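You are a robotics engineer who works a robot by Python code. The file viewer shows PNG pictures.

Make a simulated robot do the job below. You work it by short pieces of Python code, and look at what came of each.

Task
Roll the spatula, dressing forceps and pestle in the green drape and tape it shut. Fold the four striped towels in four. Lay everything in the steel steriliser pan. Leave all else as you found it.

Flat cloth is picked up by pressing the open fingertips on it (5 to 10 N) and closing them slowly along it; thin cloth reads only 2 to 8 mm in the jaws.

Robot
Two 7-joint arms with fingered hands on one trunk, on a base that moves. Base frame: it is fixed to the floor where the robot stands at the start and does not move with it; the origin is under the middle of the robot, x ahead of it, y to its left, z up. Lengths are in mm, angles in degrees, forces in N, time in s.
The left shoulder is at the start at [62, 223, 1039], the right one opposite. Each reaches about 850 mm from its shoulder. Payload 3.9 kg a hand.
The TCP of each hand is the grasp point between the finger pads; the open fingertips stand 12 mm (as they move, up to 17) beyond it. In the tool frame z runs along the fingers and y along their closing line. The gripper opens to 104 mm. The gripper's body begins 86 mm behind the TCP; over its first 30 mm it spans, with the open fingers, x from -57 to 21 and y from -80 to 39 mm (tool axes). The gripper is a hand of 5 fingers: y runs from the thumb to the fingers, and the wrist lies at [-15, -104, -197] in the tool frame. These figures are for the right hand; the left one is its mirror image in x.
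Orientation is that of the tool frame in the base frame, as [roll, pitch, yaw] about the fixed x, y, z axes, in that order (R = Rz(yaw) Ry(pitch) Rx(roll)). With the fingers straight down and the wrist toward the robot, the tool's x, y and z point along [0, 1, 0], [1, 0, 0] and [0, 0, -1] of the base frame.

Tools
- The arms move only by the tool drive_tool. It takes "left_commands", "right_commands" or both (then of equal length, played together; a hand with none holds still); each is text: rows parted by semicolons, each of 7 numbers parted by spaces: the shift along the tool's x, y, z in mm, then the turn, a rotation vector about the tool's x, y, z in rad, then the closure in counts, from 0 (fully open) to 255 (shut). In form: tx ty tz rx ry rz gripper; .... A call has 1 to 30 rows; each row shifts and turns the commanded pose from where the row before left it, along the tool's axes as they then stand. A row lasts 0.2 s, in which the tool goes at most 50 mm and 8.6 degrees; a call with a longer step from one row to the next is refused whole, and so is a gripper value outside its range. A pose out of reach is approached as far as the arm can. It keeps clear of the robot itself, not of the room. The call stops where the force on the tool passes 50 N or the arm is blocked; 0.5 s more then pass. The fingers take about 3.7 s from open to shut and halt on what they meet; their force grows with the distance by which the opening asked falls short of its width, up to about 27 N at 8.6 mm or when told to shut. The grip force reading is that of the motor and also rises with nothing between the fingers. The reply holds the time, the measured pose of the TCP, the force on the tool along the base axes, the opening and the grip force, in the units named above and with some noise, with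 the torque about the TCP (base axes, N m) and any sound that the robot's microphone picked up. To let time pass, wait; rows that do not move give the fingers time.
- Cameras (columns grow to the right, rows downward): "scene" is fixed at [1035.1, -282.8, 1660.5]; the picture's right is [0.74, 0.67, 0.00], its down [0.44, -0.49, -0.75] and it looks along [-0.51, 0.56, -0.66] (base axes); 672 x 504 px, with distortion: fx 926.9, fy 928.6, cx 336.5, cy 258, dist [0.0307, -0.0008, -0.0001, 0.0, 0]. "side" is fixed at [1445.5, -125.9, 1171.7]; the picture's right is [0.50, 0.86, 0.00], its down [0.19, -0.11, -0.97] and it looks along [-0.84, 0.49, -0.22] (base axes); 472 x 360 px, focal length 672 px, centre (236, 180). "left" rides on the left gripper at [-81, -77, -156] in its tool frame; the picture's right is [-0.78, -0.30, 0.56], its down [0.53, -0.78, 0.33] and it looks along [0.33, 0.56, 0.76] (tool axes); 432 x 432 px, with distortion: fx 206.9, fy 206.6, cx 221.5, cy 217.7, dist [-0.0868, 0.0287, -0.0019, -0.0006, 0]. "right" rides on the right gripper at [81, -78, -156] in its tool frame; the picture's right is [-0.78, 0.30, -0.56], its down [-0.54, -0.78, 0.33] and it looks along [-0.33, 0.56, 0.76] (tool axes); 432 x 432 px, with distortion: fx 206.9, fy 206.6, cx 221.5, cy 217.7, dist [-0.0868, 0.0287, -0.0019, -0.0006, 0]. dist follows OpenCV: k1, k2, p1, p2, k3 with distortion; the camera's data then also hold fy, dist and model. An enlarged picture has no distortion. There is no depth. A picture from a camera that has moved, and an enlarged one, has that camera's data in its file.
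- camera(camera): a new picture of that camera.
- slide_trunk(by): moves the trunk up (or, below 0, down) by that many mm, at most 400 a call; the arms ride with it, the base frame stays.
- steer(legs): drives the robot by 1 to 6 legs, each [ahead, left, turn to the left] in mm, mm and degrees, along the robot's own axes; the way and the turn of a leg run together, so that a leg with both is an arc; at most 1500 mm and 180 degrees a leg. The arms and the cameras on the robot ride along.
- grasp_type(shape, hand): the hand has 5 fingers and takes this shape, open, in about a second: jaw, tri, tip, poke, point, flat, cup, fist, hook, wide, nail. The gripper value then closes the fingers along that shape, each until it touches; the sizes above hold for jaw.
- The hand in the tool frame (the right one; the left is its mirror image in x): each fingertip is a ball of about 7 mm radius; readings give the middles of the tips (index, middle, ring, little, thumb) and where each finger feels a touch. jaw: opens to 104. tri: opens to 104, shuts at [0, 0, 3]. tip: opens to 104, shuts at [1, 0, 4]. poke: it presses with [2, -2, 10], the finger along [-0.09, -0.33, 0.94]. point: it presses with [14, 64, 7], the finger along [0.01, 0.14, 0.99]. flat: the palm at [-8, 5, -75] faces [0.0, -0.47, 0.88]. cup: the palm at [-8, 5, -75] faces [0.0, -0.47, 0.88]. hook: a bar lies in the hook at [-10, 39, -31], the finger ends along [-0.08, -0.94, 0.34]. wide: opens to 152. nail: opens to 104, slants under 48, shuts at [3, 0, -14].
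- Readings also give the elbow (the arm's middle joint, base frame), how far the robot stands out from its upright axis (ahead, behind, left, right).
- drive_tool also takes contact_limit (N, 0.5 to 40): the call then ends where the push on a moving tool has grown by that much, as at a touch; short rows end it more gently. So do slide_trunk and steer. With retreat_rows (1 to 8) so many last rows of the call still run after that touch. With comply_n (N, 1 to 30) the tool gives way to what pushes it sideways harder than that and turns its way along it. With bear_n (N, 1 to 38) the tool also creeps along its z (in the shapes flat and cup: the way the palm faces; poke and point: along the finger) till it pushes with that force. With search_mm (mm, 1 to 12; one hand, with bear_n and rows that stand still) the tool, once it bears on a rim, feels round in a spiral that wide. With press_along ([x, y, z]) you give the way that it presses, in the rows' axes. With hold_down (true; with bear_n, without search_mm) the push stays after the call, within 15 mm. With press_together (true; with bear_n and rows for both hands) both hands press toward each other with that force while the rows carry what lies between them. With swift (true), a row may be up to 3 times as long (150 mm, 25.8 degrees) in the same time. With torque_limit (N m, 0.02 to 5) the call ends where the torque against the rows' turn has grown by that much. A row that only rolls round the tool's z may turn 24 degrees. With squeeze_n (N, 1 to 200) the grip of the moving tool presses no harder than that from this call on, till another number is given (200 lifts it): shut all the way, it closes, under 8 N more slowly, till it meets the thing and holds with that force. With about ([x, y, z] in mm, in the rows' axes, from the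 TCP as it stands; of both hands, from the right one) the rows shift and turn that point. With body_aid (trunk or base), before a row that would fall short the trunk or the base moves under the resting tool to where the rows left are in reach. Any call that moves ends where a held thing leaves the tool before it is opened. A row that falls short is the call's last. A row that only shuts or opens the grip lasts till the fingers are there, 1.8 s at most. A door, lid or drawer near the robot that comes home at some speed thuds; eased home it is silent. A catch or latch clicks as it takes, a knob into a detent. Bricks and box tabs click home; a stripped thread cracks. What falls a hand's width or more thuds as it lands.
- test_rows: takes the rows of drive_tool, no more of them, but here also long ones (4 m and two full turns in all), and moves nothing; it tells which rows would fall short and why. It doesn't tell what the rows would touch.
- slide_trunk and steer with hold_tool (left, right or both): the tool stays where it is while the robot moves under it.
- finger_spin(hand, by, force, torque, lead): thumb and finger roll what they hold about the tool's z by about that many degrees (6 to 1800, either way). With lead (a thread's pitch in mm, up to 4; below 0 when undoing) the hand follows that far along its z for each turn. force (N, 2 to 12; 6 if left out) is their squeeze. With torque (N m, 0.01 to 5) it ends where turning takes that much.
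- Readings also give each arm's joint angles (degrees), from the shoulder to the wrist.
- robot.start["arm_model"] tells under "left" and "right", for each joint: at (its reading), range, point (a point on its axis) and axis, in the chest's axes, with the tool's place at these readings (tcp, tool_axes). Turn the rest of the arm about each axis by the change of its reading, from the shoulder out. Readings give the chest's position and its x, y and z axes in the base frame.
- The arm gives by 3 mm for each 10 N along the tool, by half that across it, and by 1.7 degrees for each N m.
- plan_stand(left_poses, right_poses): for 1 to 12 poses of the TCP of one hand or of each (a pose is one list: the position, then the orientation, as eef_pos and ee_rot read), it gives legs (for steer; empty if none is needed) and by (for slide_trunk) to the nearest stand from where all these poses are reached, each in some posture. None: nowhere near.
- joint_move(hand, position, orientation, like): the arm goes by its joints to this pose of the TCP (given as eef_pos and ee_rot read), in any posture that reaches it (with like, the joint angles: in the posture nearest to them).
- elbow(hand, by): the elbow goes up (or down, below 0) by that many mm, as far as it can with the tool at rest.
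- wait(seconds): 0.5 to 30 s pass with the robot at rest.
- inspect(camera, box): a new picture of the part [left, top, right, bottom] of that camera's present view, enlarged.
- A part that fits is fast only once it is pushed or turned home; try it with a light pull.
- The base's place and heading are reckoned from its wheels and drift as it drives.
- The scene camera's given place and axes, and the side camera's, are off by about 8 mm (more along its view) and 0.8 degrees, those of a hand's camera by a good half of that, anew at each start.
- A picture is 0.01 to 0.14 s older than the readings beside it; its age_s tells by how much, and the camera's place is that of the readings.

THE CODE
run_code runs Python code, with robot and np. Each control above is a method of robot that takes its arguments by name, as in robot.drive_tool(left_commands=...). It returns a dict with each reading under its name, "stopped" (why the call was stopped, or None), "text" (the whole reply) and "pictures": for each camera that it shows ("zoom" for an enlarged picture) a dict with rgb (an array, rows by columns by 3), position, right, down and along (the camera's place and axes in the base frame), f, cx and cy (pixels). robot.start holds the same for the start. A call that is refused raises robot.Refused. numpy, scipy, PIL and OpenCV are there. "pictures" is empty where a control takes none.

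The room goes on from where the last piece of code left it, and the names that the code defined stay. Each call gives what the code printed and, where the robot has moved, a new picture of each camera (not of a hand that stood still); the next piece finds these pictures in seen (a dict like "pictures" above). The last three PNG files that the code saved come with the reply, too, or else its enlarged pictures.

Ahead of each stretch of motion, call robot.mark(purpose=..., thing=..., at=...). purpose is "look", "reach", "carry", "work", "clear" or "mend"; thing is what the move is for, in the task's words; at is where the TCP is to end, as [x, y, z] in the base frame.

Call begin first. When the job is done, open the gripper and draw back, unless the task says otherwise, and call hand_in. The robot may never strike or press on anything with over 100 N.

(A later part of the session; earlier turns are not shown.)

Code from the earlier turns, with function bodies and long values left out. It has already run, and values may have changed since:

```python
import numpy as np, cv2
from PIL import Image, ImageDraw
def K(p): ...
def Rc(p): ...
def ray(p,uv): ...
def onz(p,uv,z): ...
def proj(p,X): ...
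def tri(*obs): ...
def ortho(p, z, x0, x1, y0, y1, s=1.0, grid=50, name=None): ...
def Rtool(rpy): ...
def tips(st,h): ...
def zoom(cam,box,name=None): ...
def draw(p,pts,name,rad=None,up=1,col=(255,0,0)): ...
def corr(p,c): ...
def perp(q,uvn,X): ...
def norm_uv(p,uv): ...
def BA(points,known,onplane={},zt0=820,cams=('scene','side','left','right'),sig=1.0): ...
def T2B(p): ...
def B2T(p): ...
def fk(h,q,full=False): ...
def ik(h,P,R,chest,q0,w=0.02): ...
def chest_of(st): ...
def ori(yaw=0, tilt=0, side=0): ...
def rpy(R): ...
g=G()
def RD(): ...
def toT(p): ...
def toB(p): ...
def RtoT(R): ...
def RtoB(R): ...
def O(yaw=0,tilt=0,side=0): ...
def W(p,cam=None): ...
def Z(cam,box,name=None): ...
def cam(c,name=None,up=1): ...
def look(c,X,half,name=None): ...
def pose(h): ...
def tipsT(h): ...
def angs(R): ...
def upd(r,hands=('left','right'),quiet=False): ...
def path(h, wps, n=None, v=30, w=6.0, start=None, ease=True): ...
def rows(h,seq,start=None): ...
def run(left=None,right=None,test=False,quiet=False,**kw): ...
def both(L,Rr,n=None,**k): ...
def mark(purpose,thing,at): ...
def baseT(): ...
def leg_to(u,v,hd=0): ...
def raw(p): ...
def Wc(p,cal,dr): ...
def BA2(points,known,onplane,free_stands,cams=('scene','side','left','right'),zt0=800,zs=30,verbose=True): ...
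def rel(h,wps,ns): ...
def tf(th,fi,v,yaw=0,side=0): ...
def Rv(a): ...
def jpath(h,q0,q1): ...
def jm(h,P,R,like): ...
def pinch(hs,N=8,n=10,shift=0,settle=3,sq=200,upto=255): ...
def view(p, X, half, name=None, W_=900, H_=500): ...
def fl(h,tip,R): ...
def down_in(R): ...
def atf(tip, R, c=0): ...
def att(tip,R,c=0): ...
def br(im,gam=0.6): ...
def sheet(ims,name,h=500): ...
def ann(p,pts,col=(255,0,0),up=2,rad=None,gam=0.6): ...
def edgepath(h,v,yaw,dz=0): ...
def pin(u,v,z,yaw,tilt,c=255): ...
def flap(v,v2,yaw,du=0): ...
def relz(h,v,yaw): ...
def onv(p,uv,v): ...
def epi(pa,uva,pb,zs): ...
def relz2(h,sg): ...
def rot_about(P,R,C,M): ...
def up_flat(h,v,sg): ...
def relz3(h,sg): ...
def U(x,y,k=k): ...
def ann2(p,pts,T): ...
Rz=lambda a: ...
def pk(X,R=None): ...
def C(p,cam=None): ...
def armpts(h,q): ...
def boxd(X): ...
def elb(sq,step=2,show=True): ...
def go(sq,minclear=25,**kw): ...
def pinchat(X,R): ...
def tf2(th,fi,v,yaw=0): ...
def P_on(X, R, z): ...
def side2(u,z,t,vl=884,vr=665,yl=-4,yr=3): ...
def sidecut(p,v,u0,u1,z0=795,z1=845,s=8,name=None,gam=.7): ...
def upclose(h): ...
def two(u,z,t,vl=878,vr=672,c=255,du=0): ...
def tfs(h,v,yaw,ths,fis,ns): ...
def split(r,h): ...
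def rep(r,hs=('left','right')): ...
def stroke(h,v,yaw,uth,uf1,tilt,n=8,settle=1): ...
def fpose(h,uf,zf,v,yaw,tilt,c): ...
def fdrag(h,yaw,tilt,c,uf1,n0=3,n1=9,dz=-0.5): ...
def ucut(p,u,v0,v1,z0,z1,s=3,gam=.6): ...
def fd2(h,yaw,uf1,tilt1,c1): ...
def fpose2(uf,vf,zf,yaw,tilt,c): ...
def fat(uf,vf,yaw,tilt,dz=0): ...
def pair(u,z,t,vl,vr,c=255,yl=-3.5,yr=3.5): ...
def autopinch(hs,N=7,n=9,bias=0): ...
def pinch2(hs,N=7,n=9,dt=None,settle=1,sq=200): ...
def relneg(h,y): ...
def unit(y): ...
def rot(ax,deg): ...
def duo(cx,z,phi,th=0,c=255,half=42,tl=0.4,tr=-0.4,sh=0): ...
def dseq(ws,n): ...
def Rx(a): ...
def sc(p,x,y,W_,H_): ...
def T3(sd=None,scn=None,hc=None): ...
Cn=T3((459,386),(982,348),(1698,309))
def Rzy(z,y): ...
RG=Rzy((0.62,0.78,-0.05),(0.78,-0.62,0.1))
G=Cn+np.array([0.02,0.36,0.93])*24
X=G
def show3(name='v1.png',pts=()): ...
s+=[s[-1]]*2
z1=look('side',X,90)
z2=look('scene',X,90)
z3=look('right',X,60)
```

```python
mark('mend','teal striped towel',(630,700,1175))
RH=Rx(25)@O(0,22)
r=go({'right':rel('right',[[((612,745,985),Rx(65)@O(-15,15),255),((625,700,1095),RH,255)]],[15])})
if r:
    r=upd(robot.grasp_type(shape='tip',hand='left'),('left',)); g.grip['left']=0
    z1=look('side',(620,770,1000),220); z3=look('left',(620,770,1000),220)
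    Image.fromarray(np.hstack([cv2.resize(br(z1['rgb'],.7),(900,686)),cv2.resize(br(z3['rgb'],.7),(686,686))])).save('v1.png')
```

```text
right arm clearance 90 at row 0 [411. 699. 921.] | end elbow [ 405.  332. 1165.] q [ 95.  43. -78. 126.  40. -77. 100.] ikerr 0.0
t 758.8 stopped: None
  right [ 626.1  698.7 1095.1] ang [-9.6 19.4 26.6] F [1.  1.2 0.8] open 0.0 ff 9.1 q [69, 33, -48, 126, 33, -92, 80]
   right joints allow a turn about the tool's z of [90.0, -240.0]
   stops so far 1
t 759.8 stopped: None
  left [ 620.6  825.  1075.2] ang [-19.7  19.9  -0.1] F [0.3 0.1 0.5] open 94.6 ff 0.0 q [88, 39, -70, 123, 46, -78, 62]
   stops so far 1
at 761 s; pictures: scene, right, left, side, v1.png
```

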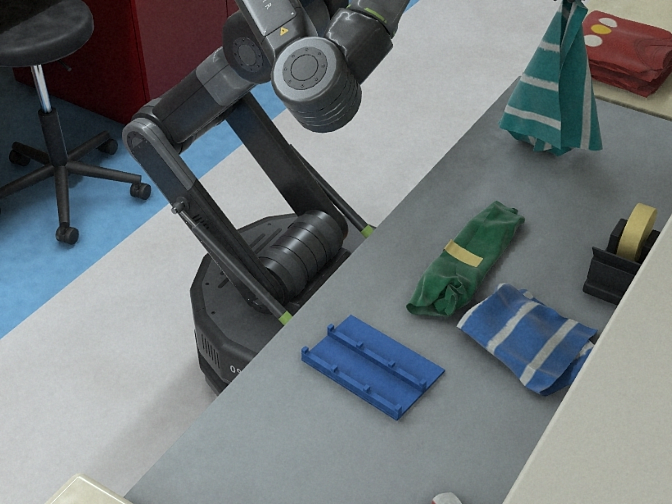

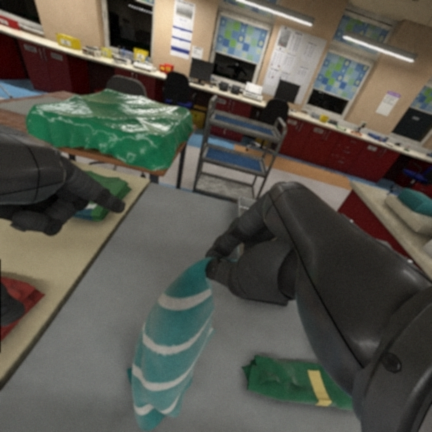

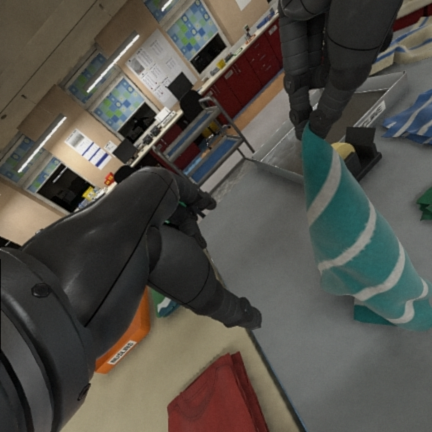

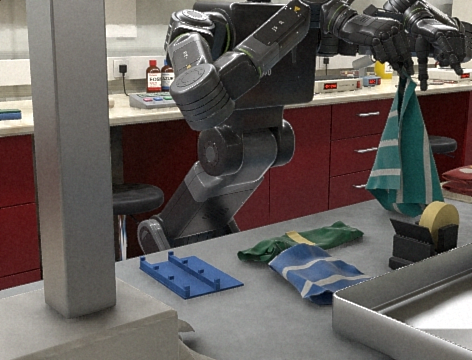

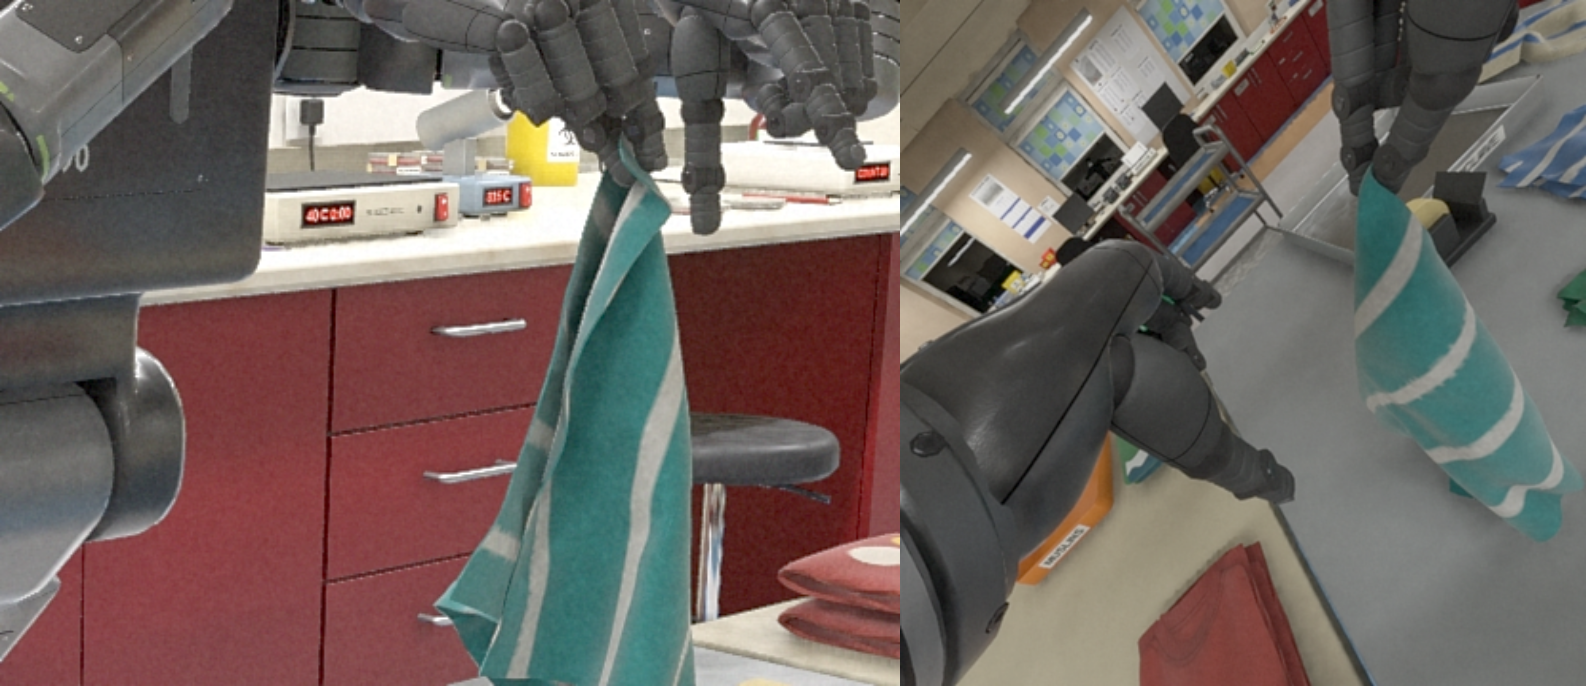

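```python
mark('mend','teal striped towel',(640,705,1200))
RH=O(-35,35,10)
Rr=rel('right',[[((640,705,1195),RH,255)]],[12])
L=rel('left',[[((590,890,1030),Rx(-35)@O(0,15),120)]],[12])
r=go({'left':L,'right':Rr})
X=np.array([630,705,960])
z1=look('side',X,200); z2=look('scene',X,170); z3=look('left',X,190); show3()
```

```text
left arm clearance 256 at row 11 [ 313. 1260. 1074.] | end elbow [ 313. 1260. 1074.] q [ 63.  59. -55. 133.  42. -63.  91.] ikerr 0.0
right arm clearance 313 at row 0 [ 408.  334. 1172.] | end elbow [ 390.  493. 1377.] q [ 137.   11. -111.  107.   63. -100.  122.] ikerr 0.0
t 765.1 stopped: None
  left [ 589.9  888.7 1030.4] ang [  8.7  12.4 -35.9] F [ 0.1 -0.1  0.5] open 54.3 ff 0.2 q [67, 60, -60, 134, 41, -62, 93]
  right [ 639.6  704.9 1195.3] ang [-34.8  35.1  10.2] F [ 1.2  1.  -0.4] open 0.0 ff 9.3 q [120, 16, -92, 108, 47, -115, 111]
   left joints allow a turn about the tool's z of [40.0, -90.0]
   right joints allow a turn about the tool's z of [70.0, -260.0]
   stops so far 1
at 766 s; pictures: scene, right, left, side, v1.png
```

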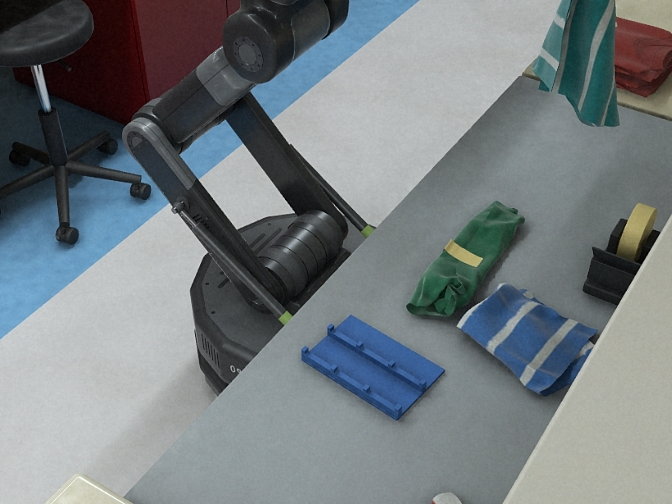

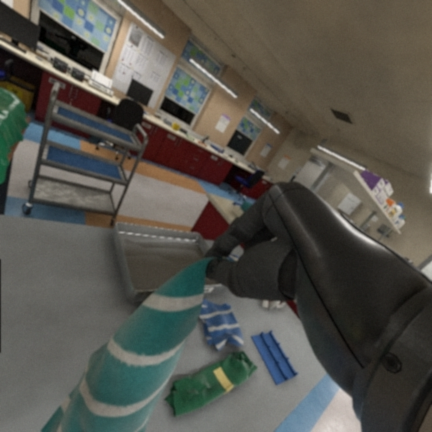

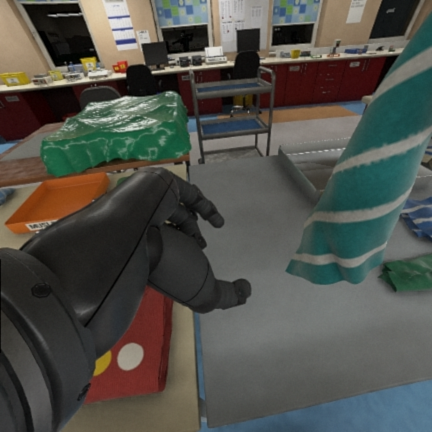

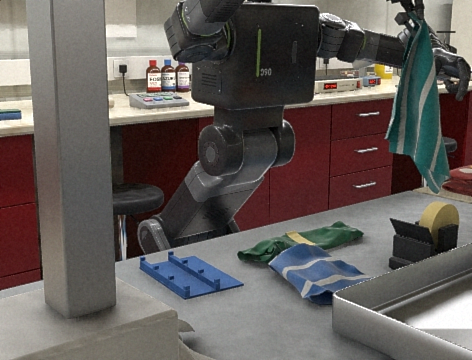

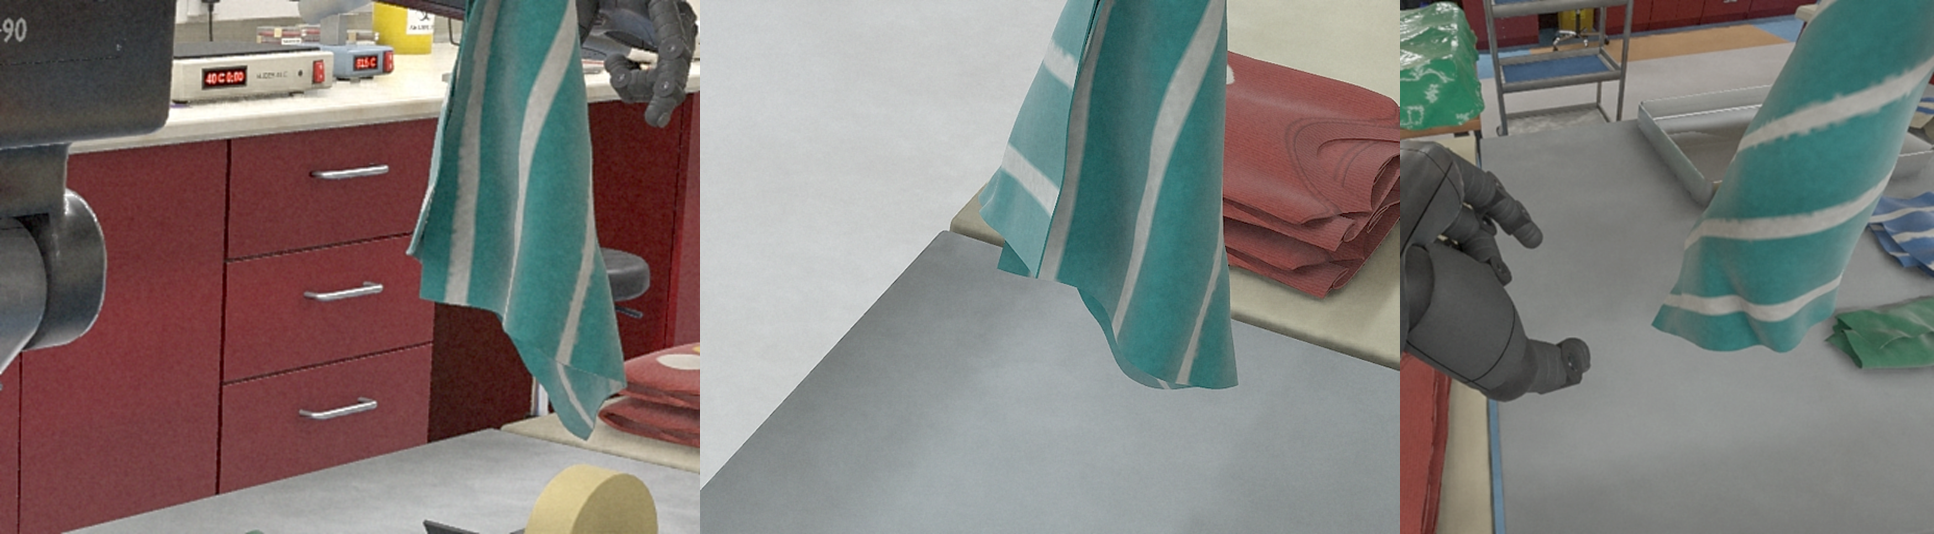

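```python
Xb=T3((420,299),(1036,277))
z1=look('side',Xb+[0,0,15],70); z2=look('scene',Xb+[0,0,15],60); z3=look('left',Xb,90); show3()
z4=look('side',(640,705,1130),110); Image.fromarray(cv2.resize(br(z4['rgb'],.7),(900,686))).save('v2.png')
```

```text
[618.2 680.2 946.1] [6.7 6.7]
at 770 s; pictures: v1.png, v2.png
```

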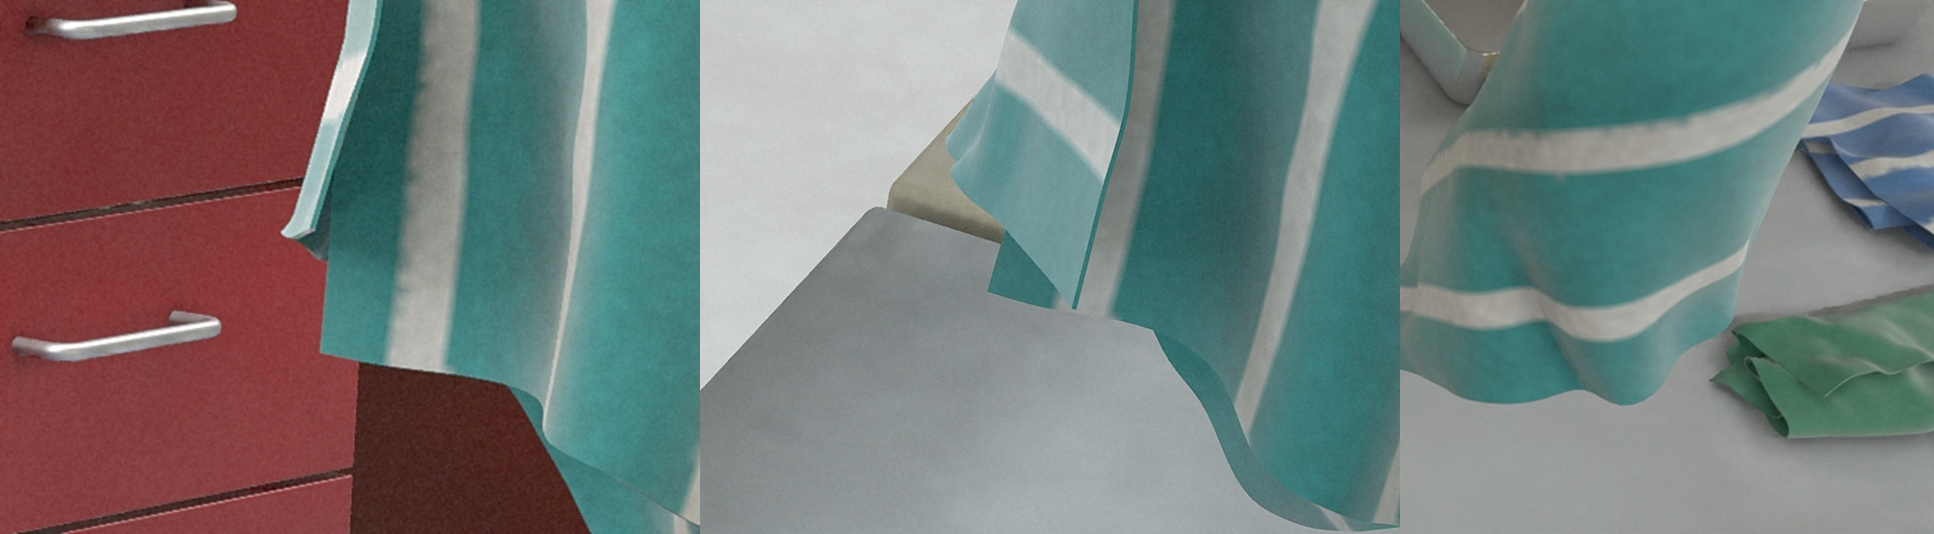

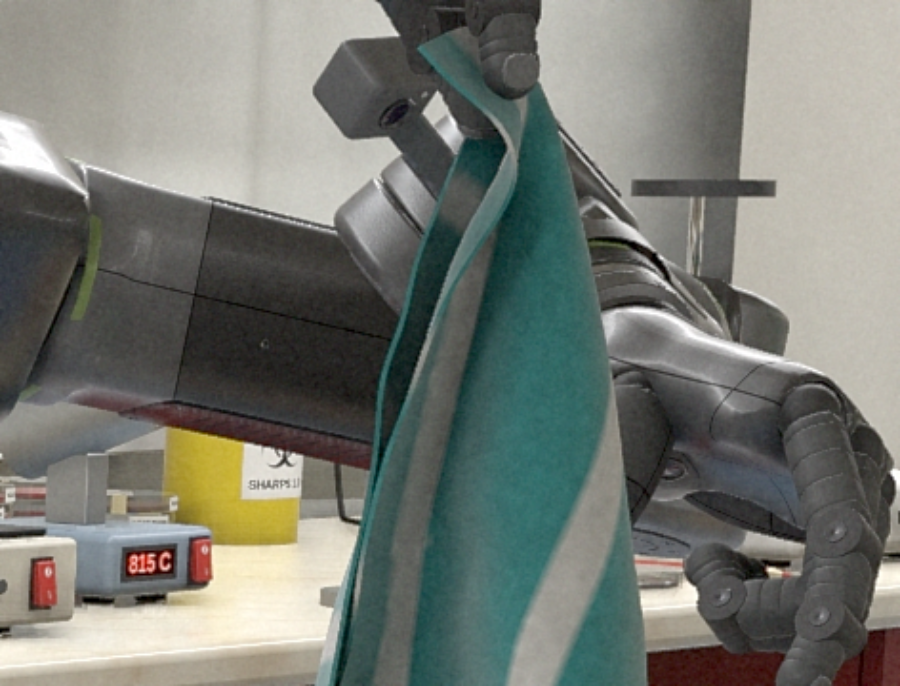

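```python
CA=T3((318,229),(1076,309)); CB=T3((322,353),(988,291))
sA=T3((352,85),(1113,155)); bul=T3((283,233),(950,180))
print(pose('right')[0])
ch=chest_of(g.st); q=np.array(g.st['right_joint angles'],float)
for yaw in (0,30,60,90,110,130):
    R=O(yaw,35,10); q,e,_=ik('right',toB((610,700,1195)),RtoB(R),ch,q); print(yaw,q.round(),round(e,1),armpts('right',q)[3].round())
```

```text
[637.4 643.1 975.7] [0.2 0.2]
[597.7 699.3 937.6] [0. 0.]
[ 633.8  658.2 1004.9] [1. 1.]
[583.9 700.9 962.2] [0.4 0.4]
[ 639.6  704.9 1195.3]
0 [116.  39. -85. 127.  44. -84.  92.] 0.0 [ 398.  350. 1260.]
30 [ 92.  50. -61. 122.  62. -55.  50.] 0.0 [ 376.  301. 1162.]
60 [ 75.  40. -36. 102.  99. -62.  -4.] 0.0 [ 404.  341. 1088.]
90 [ 80.  27. -36.  74. 122. -86. -37.] 0.0 [ 445.  401. 1104.]
110 [  90.   18.  -45.   51.  134. -104.  -54.] 0.0 [ 468.  451. 1150.]
130 [ 104.   14.  -82.   35.  164. -115.  -75.] 20.5 [ 469.  482. 1217.]
at 770 s; pictures: none, as the robot has not moved
```

```python
mark('reach','teal striped towel corner',(635,810,990))
RH=O(92,35,10)
Rr=rel('right',[[((615,700,1192),O(30,35,10),255),((590,690,1190),RH,255)]],[24])
RGL=Rzy((0,-1,-0.15),(1,0,0)); print(RGL.round(2))
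L=rel('left',[[((635,825,995),RGL,165)]],[24])
r=go({'left':L,'right':Rr})
X=np.array([640,725,975])
z1=look('side',X,110); z2=look('scene',X,100); z3=look('left',X,110); show3()
```

```text
[[ 0.   1.   0. ]
 [ 0.1  0.  -1. ]
 [-1.   0.  -0.1]]
left arm clearance 128 at row 23 [ 445. 1068.  974.] | end elbow [ 280. 1158.  906.] q [ 27.  33. -23. 107.  80. -36.  50.] ikerr 0.0
right arm clearance 220 at row 18 [ 410.  353. 1077.] | end elbow [ 437.  389. 1095.] q [ 78.  30. -35.  79. 124. -87. -36.] ikerr 0.0
t 774.7 stopped: None
  left [635.4 825.5 994.6] ang [ -0.1  -0.1 -81.3] F [-0.  -0.3  0.5] open 37.0 ff 0.0 q [68, 56, -84, 108, 71, 3, 85]
  right [ 589.7  688.8 1189.6] ang [91.9 35.2 10. ] F [0.6 0.2 1.3] open 0.0 ff 9.0 q [93, 41, -64, 79, 146, -74, -48]
   left joints allow a turn about the tool's z of [360.0, -170.0]
   right joints allow a turn about the tool's z of [210.0, -60.0]
   stops so far 1
at 776 s; pictures: scene, right, left, side, v1.png
```

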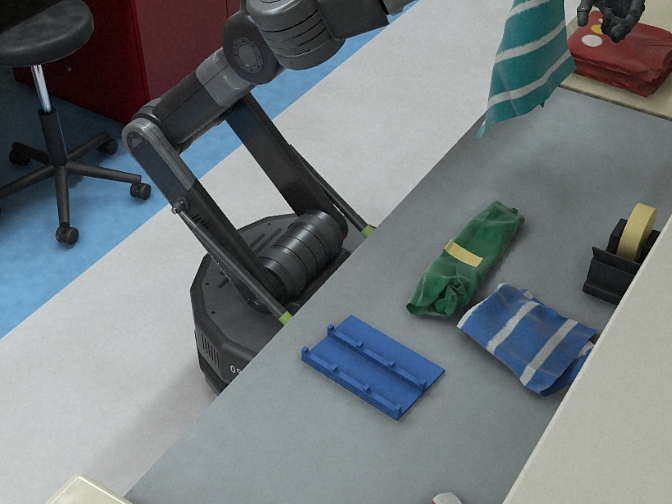

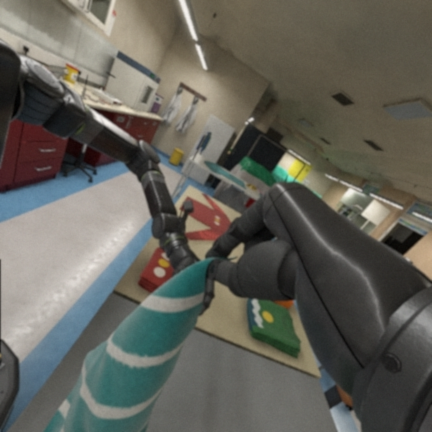

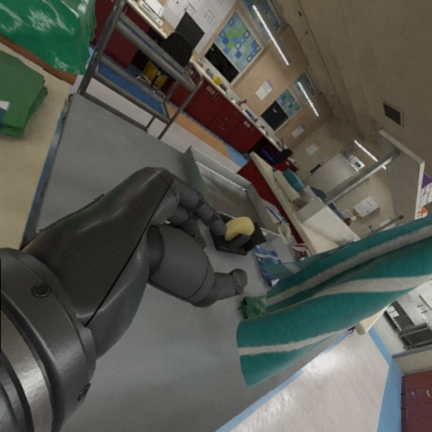

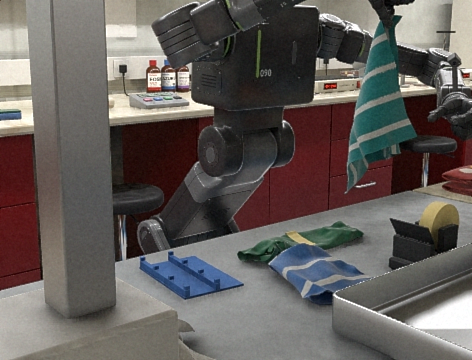

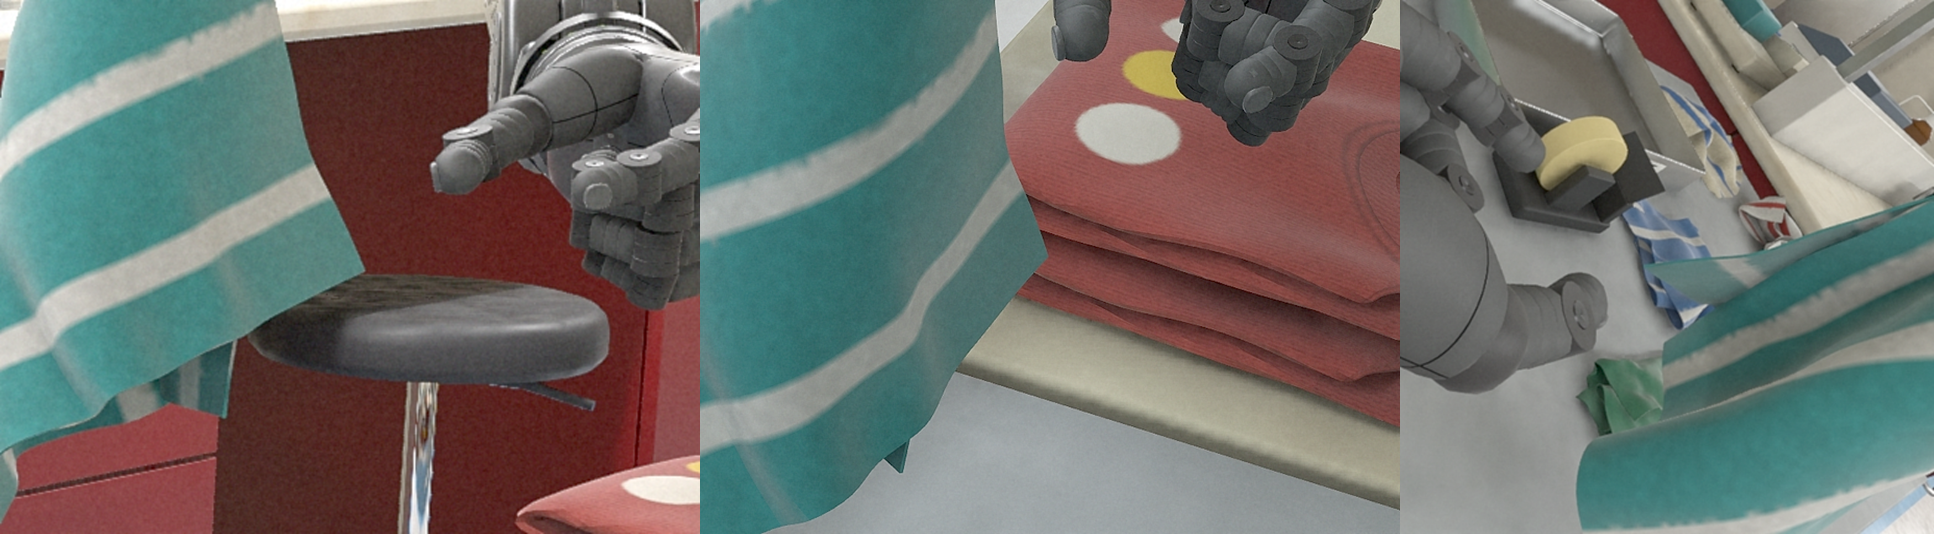

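```python
CA=T3((363,273),(1046,257),(1644,265))
e1=T3((322,178),(1016,178),(1748,264))
e2=T3((237,339),(955,371),None)
dA=(e1-CA)/np.linalg.norm(e1-CA); dB=(e2-CA)/np.linalg.norm(e2-CA); nrm=np.cross(dA,dB); nrm/=np.linalg.norm(nrm)
print(dA.round(2),dB.round(2),nrm.round(2))
```

```text
[636.3 733.8 972.4] [1.2 0.7 1.1]
[ 626.1  716.5 1004.3] [3.1 2.3 5.2]
[628.8 683.1 957.3] [3.7 3.7]
[-0.3 -0.5  0.8] [-0.1 -0.9 -0.3] [ 1.  -0.2  0.2]
at 776 s; pictures: none, as the robot has not moved
```

```python
G=CA+18*dA+18*dB; RGL=Rzy((-0.12,-0.95,-0.28),nrm); Gt=G-4.5*RGL[:,2]+RGL[:,1]*1
mark('reach','teal striped towel corner',Gt)
s=rel('left',[[(Gt-RGL[:,2]*45,RGL,195),(Gt,RGL,198)],(Gt,RGL,255)],[10,5]); s+=[s[-1]]*2
r=go({'left':s},squeeze_n=9); print(g.st['left_fingertips'])
z1=look('side',G,90); z2=look('scene',G,80); z3=look('left',G,60); show3()
```

```text
left arm clearance 154 at row 12 [ 557.  923. 1004.] | end elbow [ 395. 1176. 1041.] q [ 68.  39. -83. 100.  69.  -0.  71.] ikerr 0.0
t 782.7 stopped: None
  left [630.  711.7 984.8] ang [-10.6  11.5 -73.4] F [ 0.2 -0.2  0.7] open 5.0 ff 8.8 q [66, 39, -81, 100, 61, -2, 78]
   left_mean force [0.26, -0.1, 0.62]
   right_mean force [0.62, 0.44, 1.24]
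   left joints allow a turn about the tool's z of [300.0, -180.0]
   stops so far 1
[[-2.0, 6.9, 2.5], [8.0, -2.1, -58.7], [24.8, -4.1, -65.6], [37.1, -6.4, -70.1], [-0.8, -7.8, 2.4]]
at 784 s; pictures: scene, left, side, v1.png
```

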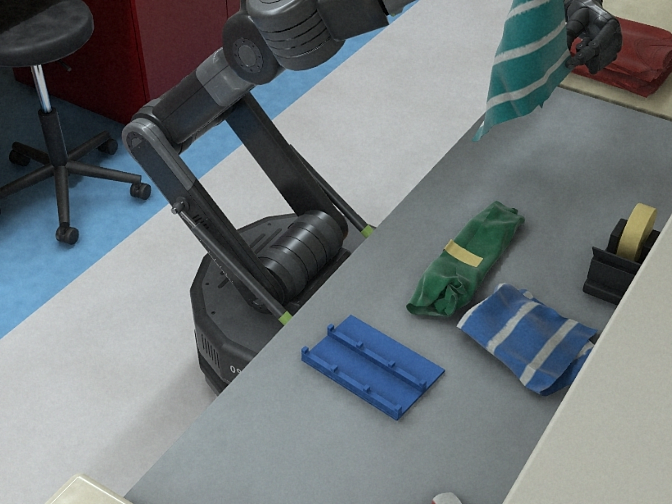

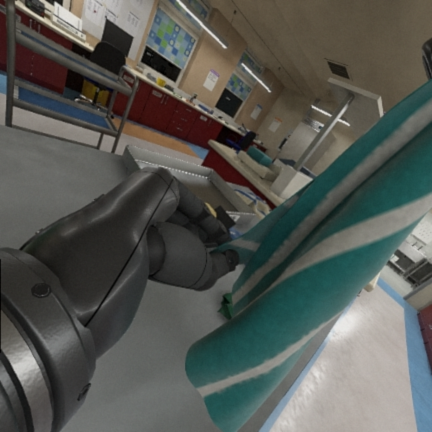

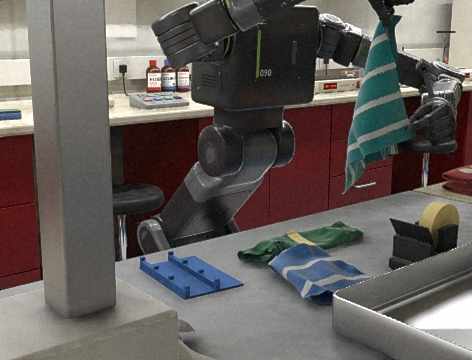

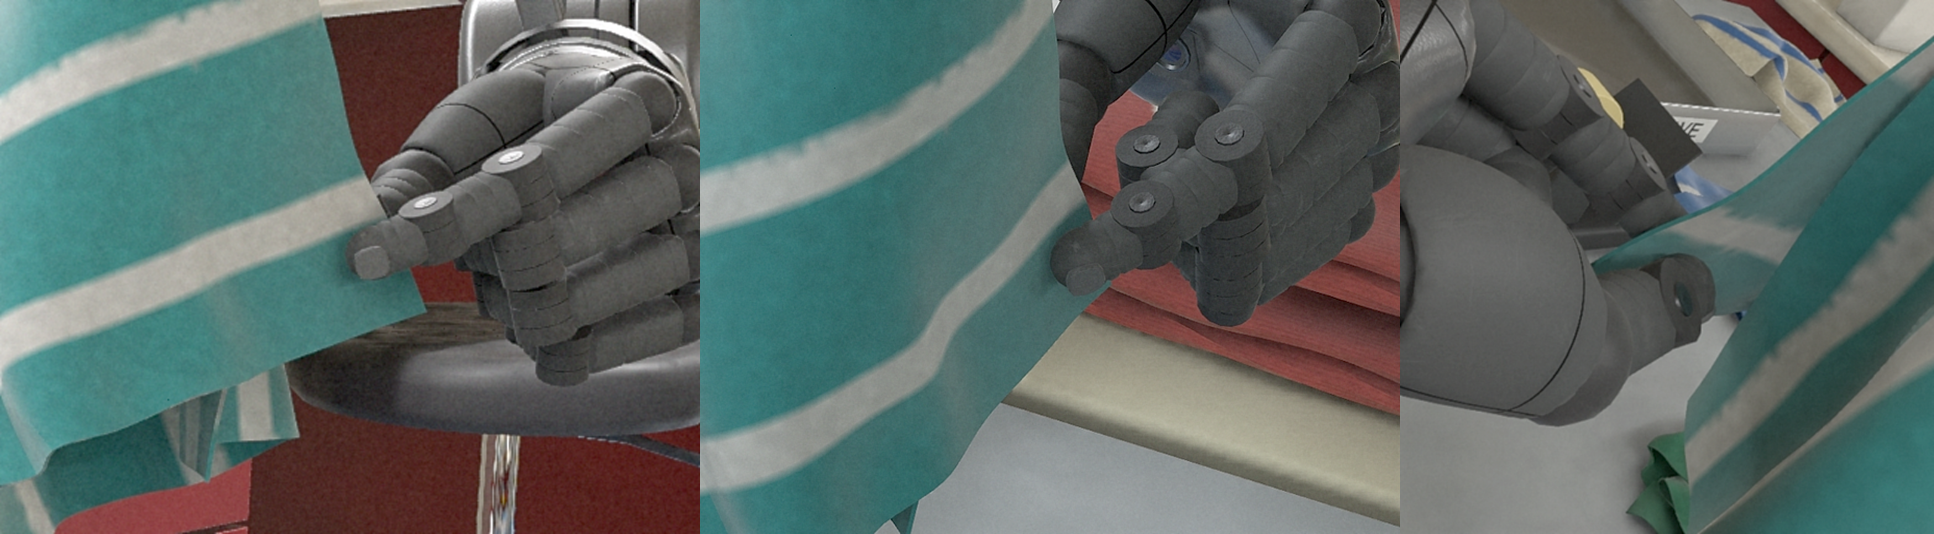

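```python
mark('mend','teal striped towel',(610,768,1095))
Ls=[((628,770,995),Rx(-58)@O(-3,8),255),((618,840,1035),Rx(-30)@O(0,10),255),((610,885,1095),O(0,10,0),255)]
Rs=[((594,670,1178),O(62,28,6),255),((602,652,1145),O(30,18,0),255),((610,650,1095),O(0,10,-8),255)]
sq={'left':rel('left',[Ls],[24]),'right':rel('right',[Rs],[24])}
print([round(np.linalg.norm(a[0]-b[0])) for a,b in zip(sq['left'],sq['right'])])
r=go(sq)
X=np.array([610,768,960])
z1=look('side',X,210); z2=look('scene',X,200)
Image.fromarray(np.hstack([cv2.resize(br(z['rgb'],.7),(900,680)) for z in (z1,z2)])).save('v1.png')
```

```text
[210, 211, 211, 211, 211, 211, 212, 213, 213, 214, 215, 216, 218, 219, 220, 221, 222, 223, 224, 226, 229, 232, 234, 235]
left arm clearance 131 at row 2 [ 343. 1146.  940.] | end elbow [ 390. 1191. 1250.] q [115.  42. -92. 120.  64. -83.  80.] ikerr 0.0
right arm clearance 229 at row 2 [ 424.  365. 1089.] | end elbow [ 403.  368. 1281.] q [121.  35. -99. 117.  66. -87.  81.] ikerr 0.0
t 790.4 stopped: None
  left [ 609.2  885.  1094.6] ang [-0.4 10.3 -0. ] F [ 0.2 -3.4  0.2] open 5.0 ff 9.2 q [88, 37, -61, 120, 52, -102, 68]
  right [ 609.9  651.5 1095.6] ang [-0.  10.3 -8.1] F [0.7 3.3 0. ] open 0.0 ff 9.1 q [120, 35, -98, 118, 65, -88, 81]
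   left joints allow a turn about the tool's z of [220.0, -130.0]
   right joints allow a turn about the tool's z of [130.0, -220.0]
   stops so far 1
at 791 s; pictures: scene, right, left, side, v1.png
```

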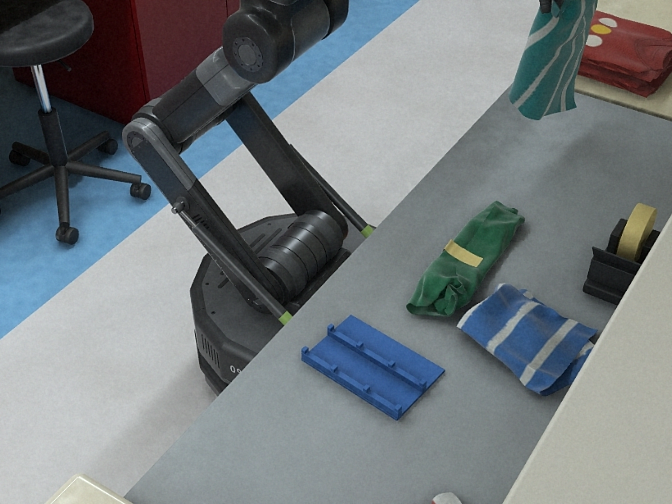

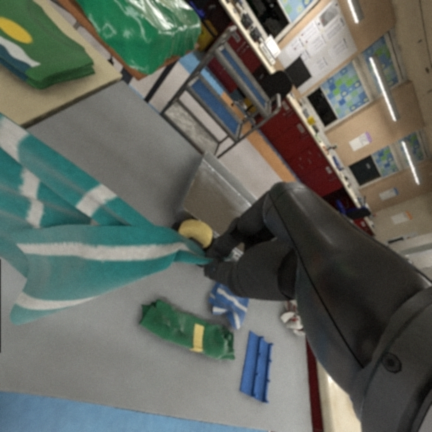

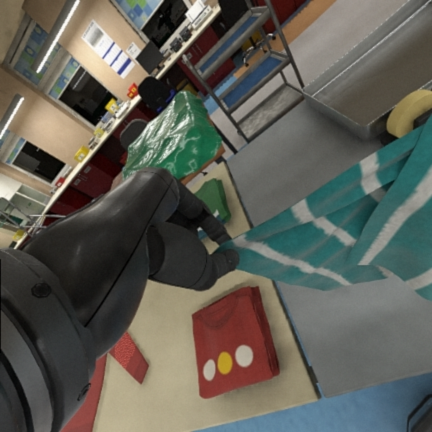

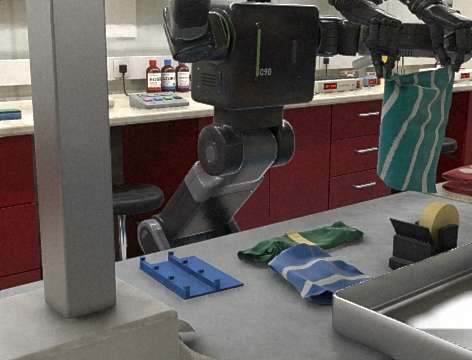

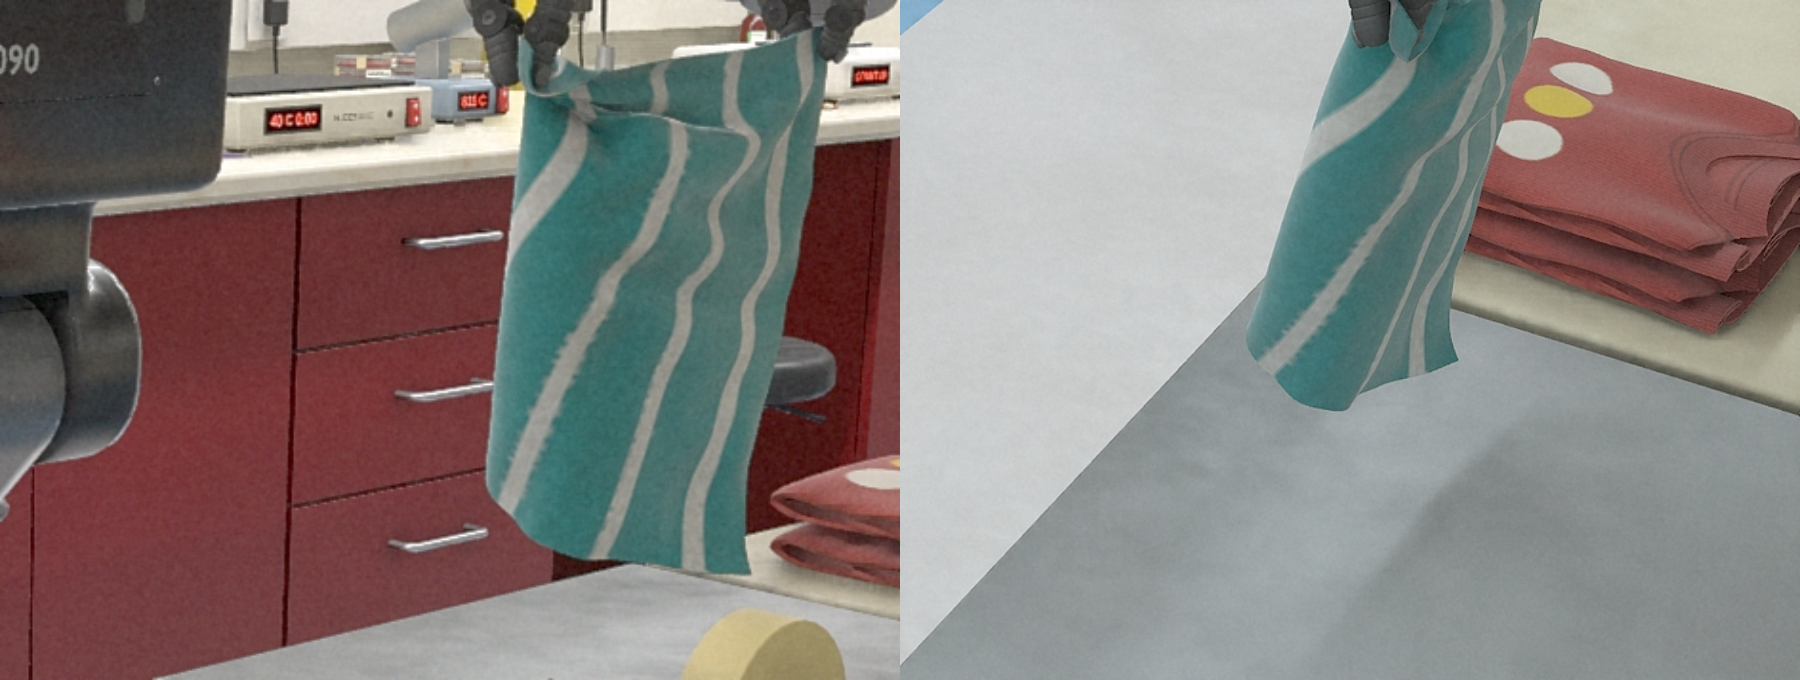

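```python
P=pose('right')[0]
z1=look('side',P+[0,15,-20],55); z2=look('scene',P+[0,15,-20],50); z3=look('right',P+[0,15,-15],45); show3()
z4=look('left',P+[0,50,-100],170); z5=look('right',P+[0,90,-100],170)
Image.fromarray(np.hstack([cv2.resize(br(z['rgb'],.7),(700,700)) for z in (z4,z5)])).save('v2.png')
```

```text
at 792 s; pictures: v1.png, v2.png
```

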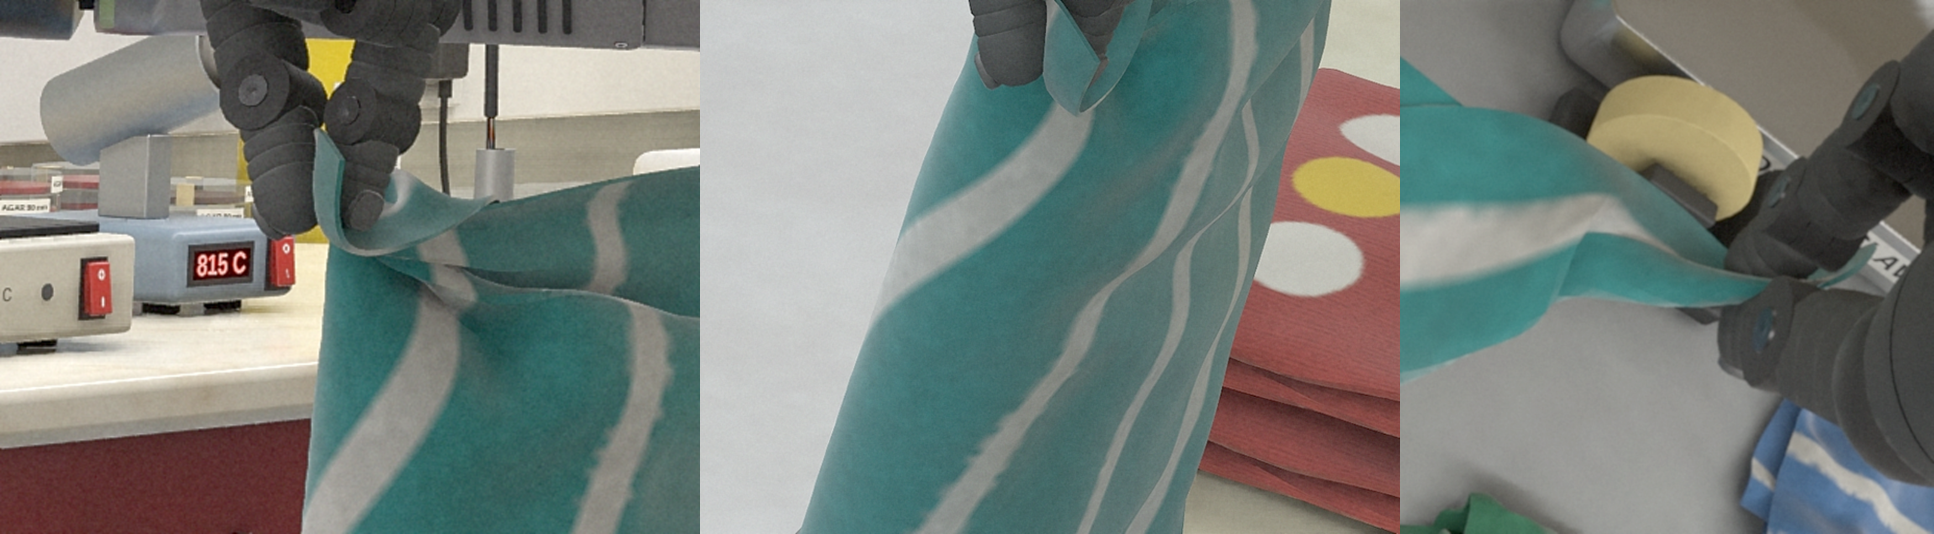

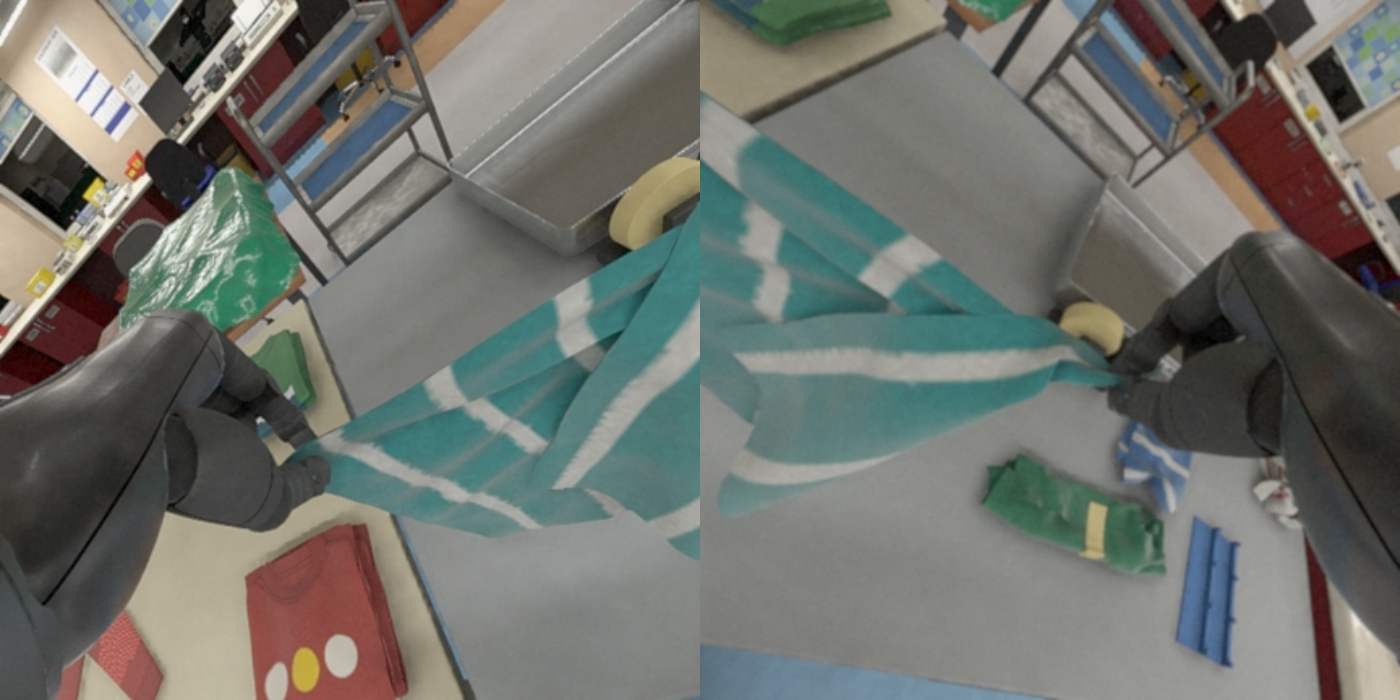

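```python
import inspect as _insp
print(pose('left')); print(pose('right')); print(baseT())
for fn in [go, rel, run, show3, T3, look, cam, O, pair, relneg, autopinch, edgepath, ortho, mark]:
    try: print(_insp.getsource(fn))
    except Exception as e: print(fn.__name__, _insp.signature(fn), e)
```

```text
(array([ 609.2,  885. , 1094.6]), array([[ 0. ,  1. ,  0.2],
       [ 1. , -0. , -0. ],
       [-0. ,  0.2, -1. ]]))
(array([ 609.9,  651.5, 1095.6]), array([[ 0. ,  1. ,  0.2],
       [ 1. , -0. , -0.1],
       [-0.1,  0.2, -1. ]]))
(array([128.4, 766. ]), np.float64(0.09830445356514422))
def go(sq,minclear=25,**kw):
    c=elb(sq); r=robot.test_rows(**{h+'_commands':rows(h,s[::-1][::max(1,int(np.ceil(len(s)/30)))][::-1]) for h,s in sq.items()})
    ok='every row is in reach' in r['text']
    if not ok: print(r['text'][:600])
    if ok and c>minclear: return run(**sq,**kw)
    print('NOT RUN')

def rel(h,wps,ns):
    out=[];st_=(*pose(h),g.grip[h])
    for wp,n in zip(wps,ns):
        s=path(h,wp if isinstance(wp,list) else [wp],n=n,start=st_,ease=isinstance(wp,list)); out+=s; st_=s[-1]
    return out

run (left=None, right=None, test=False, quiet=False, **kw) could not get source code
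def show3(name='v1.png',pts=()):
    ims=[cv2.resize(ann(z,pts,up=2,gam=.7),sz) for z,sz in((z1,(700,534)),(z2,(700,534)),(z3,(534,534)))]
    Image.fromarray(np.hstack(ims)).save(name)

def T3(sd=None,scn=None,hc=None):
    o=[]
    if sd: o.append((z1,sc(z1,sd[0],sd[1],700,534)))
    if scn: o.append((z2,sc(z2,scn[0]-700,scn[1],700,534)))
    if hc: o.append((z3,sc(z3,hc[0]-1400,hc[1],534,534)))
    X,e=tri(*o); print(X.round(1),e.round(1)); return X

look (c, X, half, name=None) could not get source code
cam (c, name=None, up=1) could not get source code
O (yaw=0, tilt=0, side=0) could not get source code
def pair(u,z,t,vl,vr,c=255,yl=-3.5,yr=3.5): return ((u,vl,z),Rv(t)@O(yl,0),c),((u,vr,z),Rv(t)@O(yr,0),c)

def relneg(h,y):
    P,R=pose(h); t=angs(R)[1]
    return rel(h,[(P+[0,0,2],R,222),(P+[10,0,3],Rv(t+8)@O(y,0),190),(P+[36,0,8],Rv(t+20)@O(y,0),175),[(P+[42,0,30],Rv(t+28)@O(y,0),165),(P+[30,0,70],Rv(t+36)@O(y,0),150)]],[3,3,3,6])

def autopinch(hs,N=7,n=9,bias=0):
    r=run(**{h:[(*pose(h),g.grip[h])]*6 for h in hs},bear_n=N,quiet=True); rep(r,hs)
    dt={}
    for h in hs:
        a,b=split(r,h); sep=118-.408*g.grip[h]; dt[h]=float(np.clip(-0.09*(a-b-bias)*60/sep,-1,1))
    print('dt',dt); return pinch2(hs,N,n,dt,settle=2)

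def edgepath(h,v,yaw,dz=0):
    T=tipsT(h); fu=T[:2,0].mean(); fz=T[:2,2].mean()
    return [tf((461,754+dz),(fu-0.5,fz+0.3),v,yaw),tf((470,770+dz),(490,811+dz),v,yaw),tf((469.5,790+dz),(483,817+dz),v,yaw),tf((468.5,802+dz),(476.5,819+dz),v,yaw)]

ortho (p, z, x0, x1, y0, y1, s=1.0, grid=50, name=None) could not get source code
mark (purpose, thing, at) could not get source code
at 792 s; pictures: none, as the robot has not moved
```

```python
p=cam('scene','s.png',up=2)
z1=look('side',(610,760,960),230); z2=look('scene',(610,740,960),230); z3=look('right',(610,660,1060),110)
show3('v1.png')
pl=cam('left'); pr=cam('right')
Image.fromarray(np.hstack([cv2.resize(pl['rgb'],(864,864)),cv2.resize(pr['rgb'],(864,864))])).save('h.png')
```

```text
at 792 s; pictures: s.png, v1.png, h.png
```

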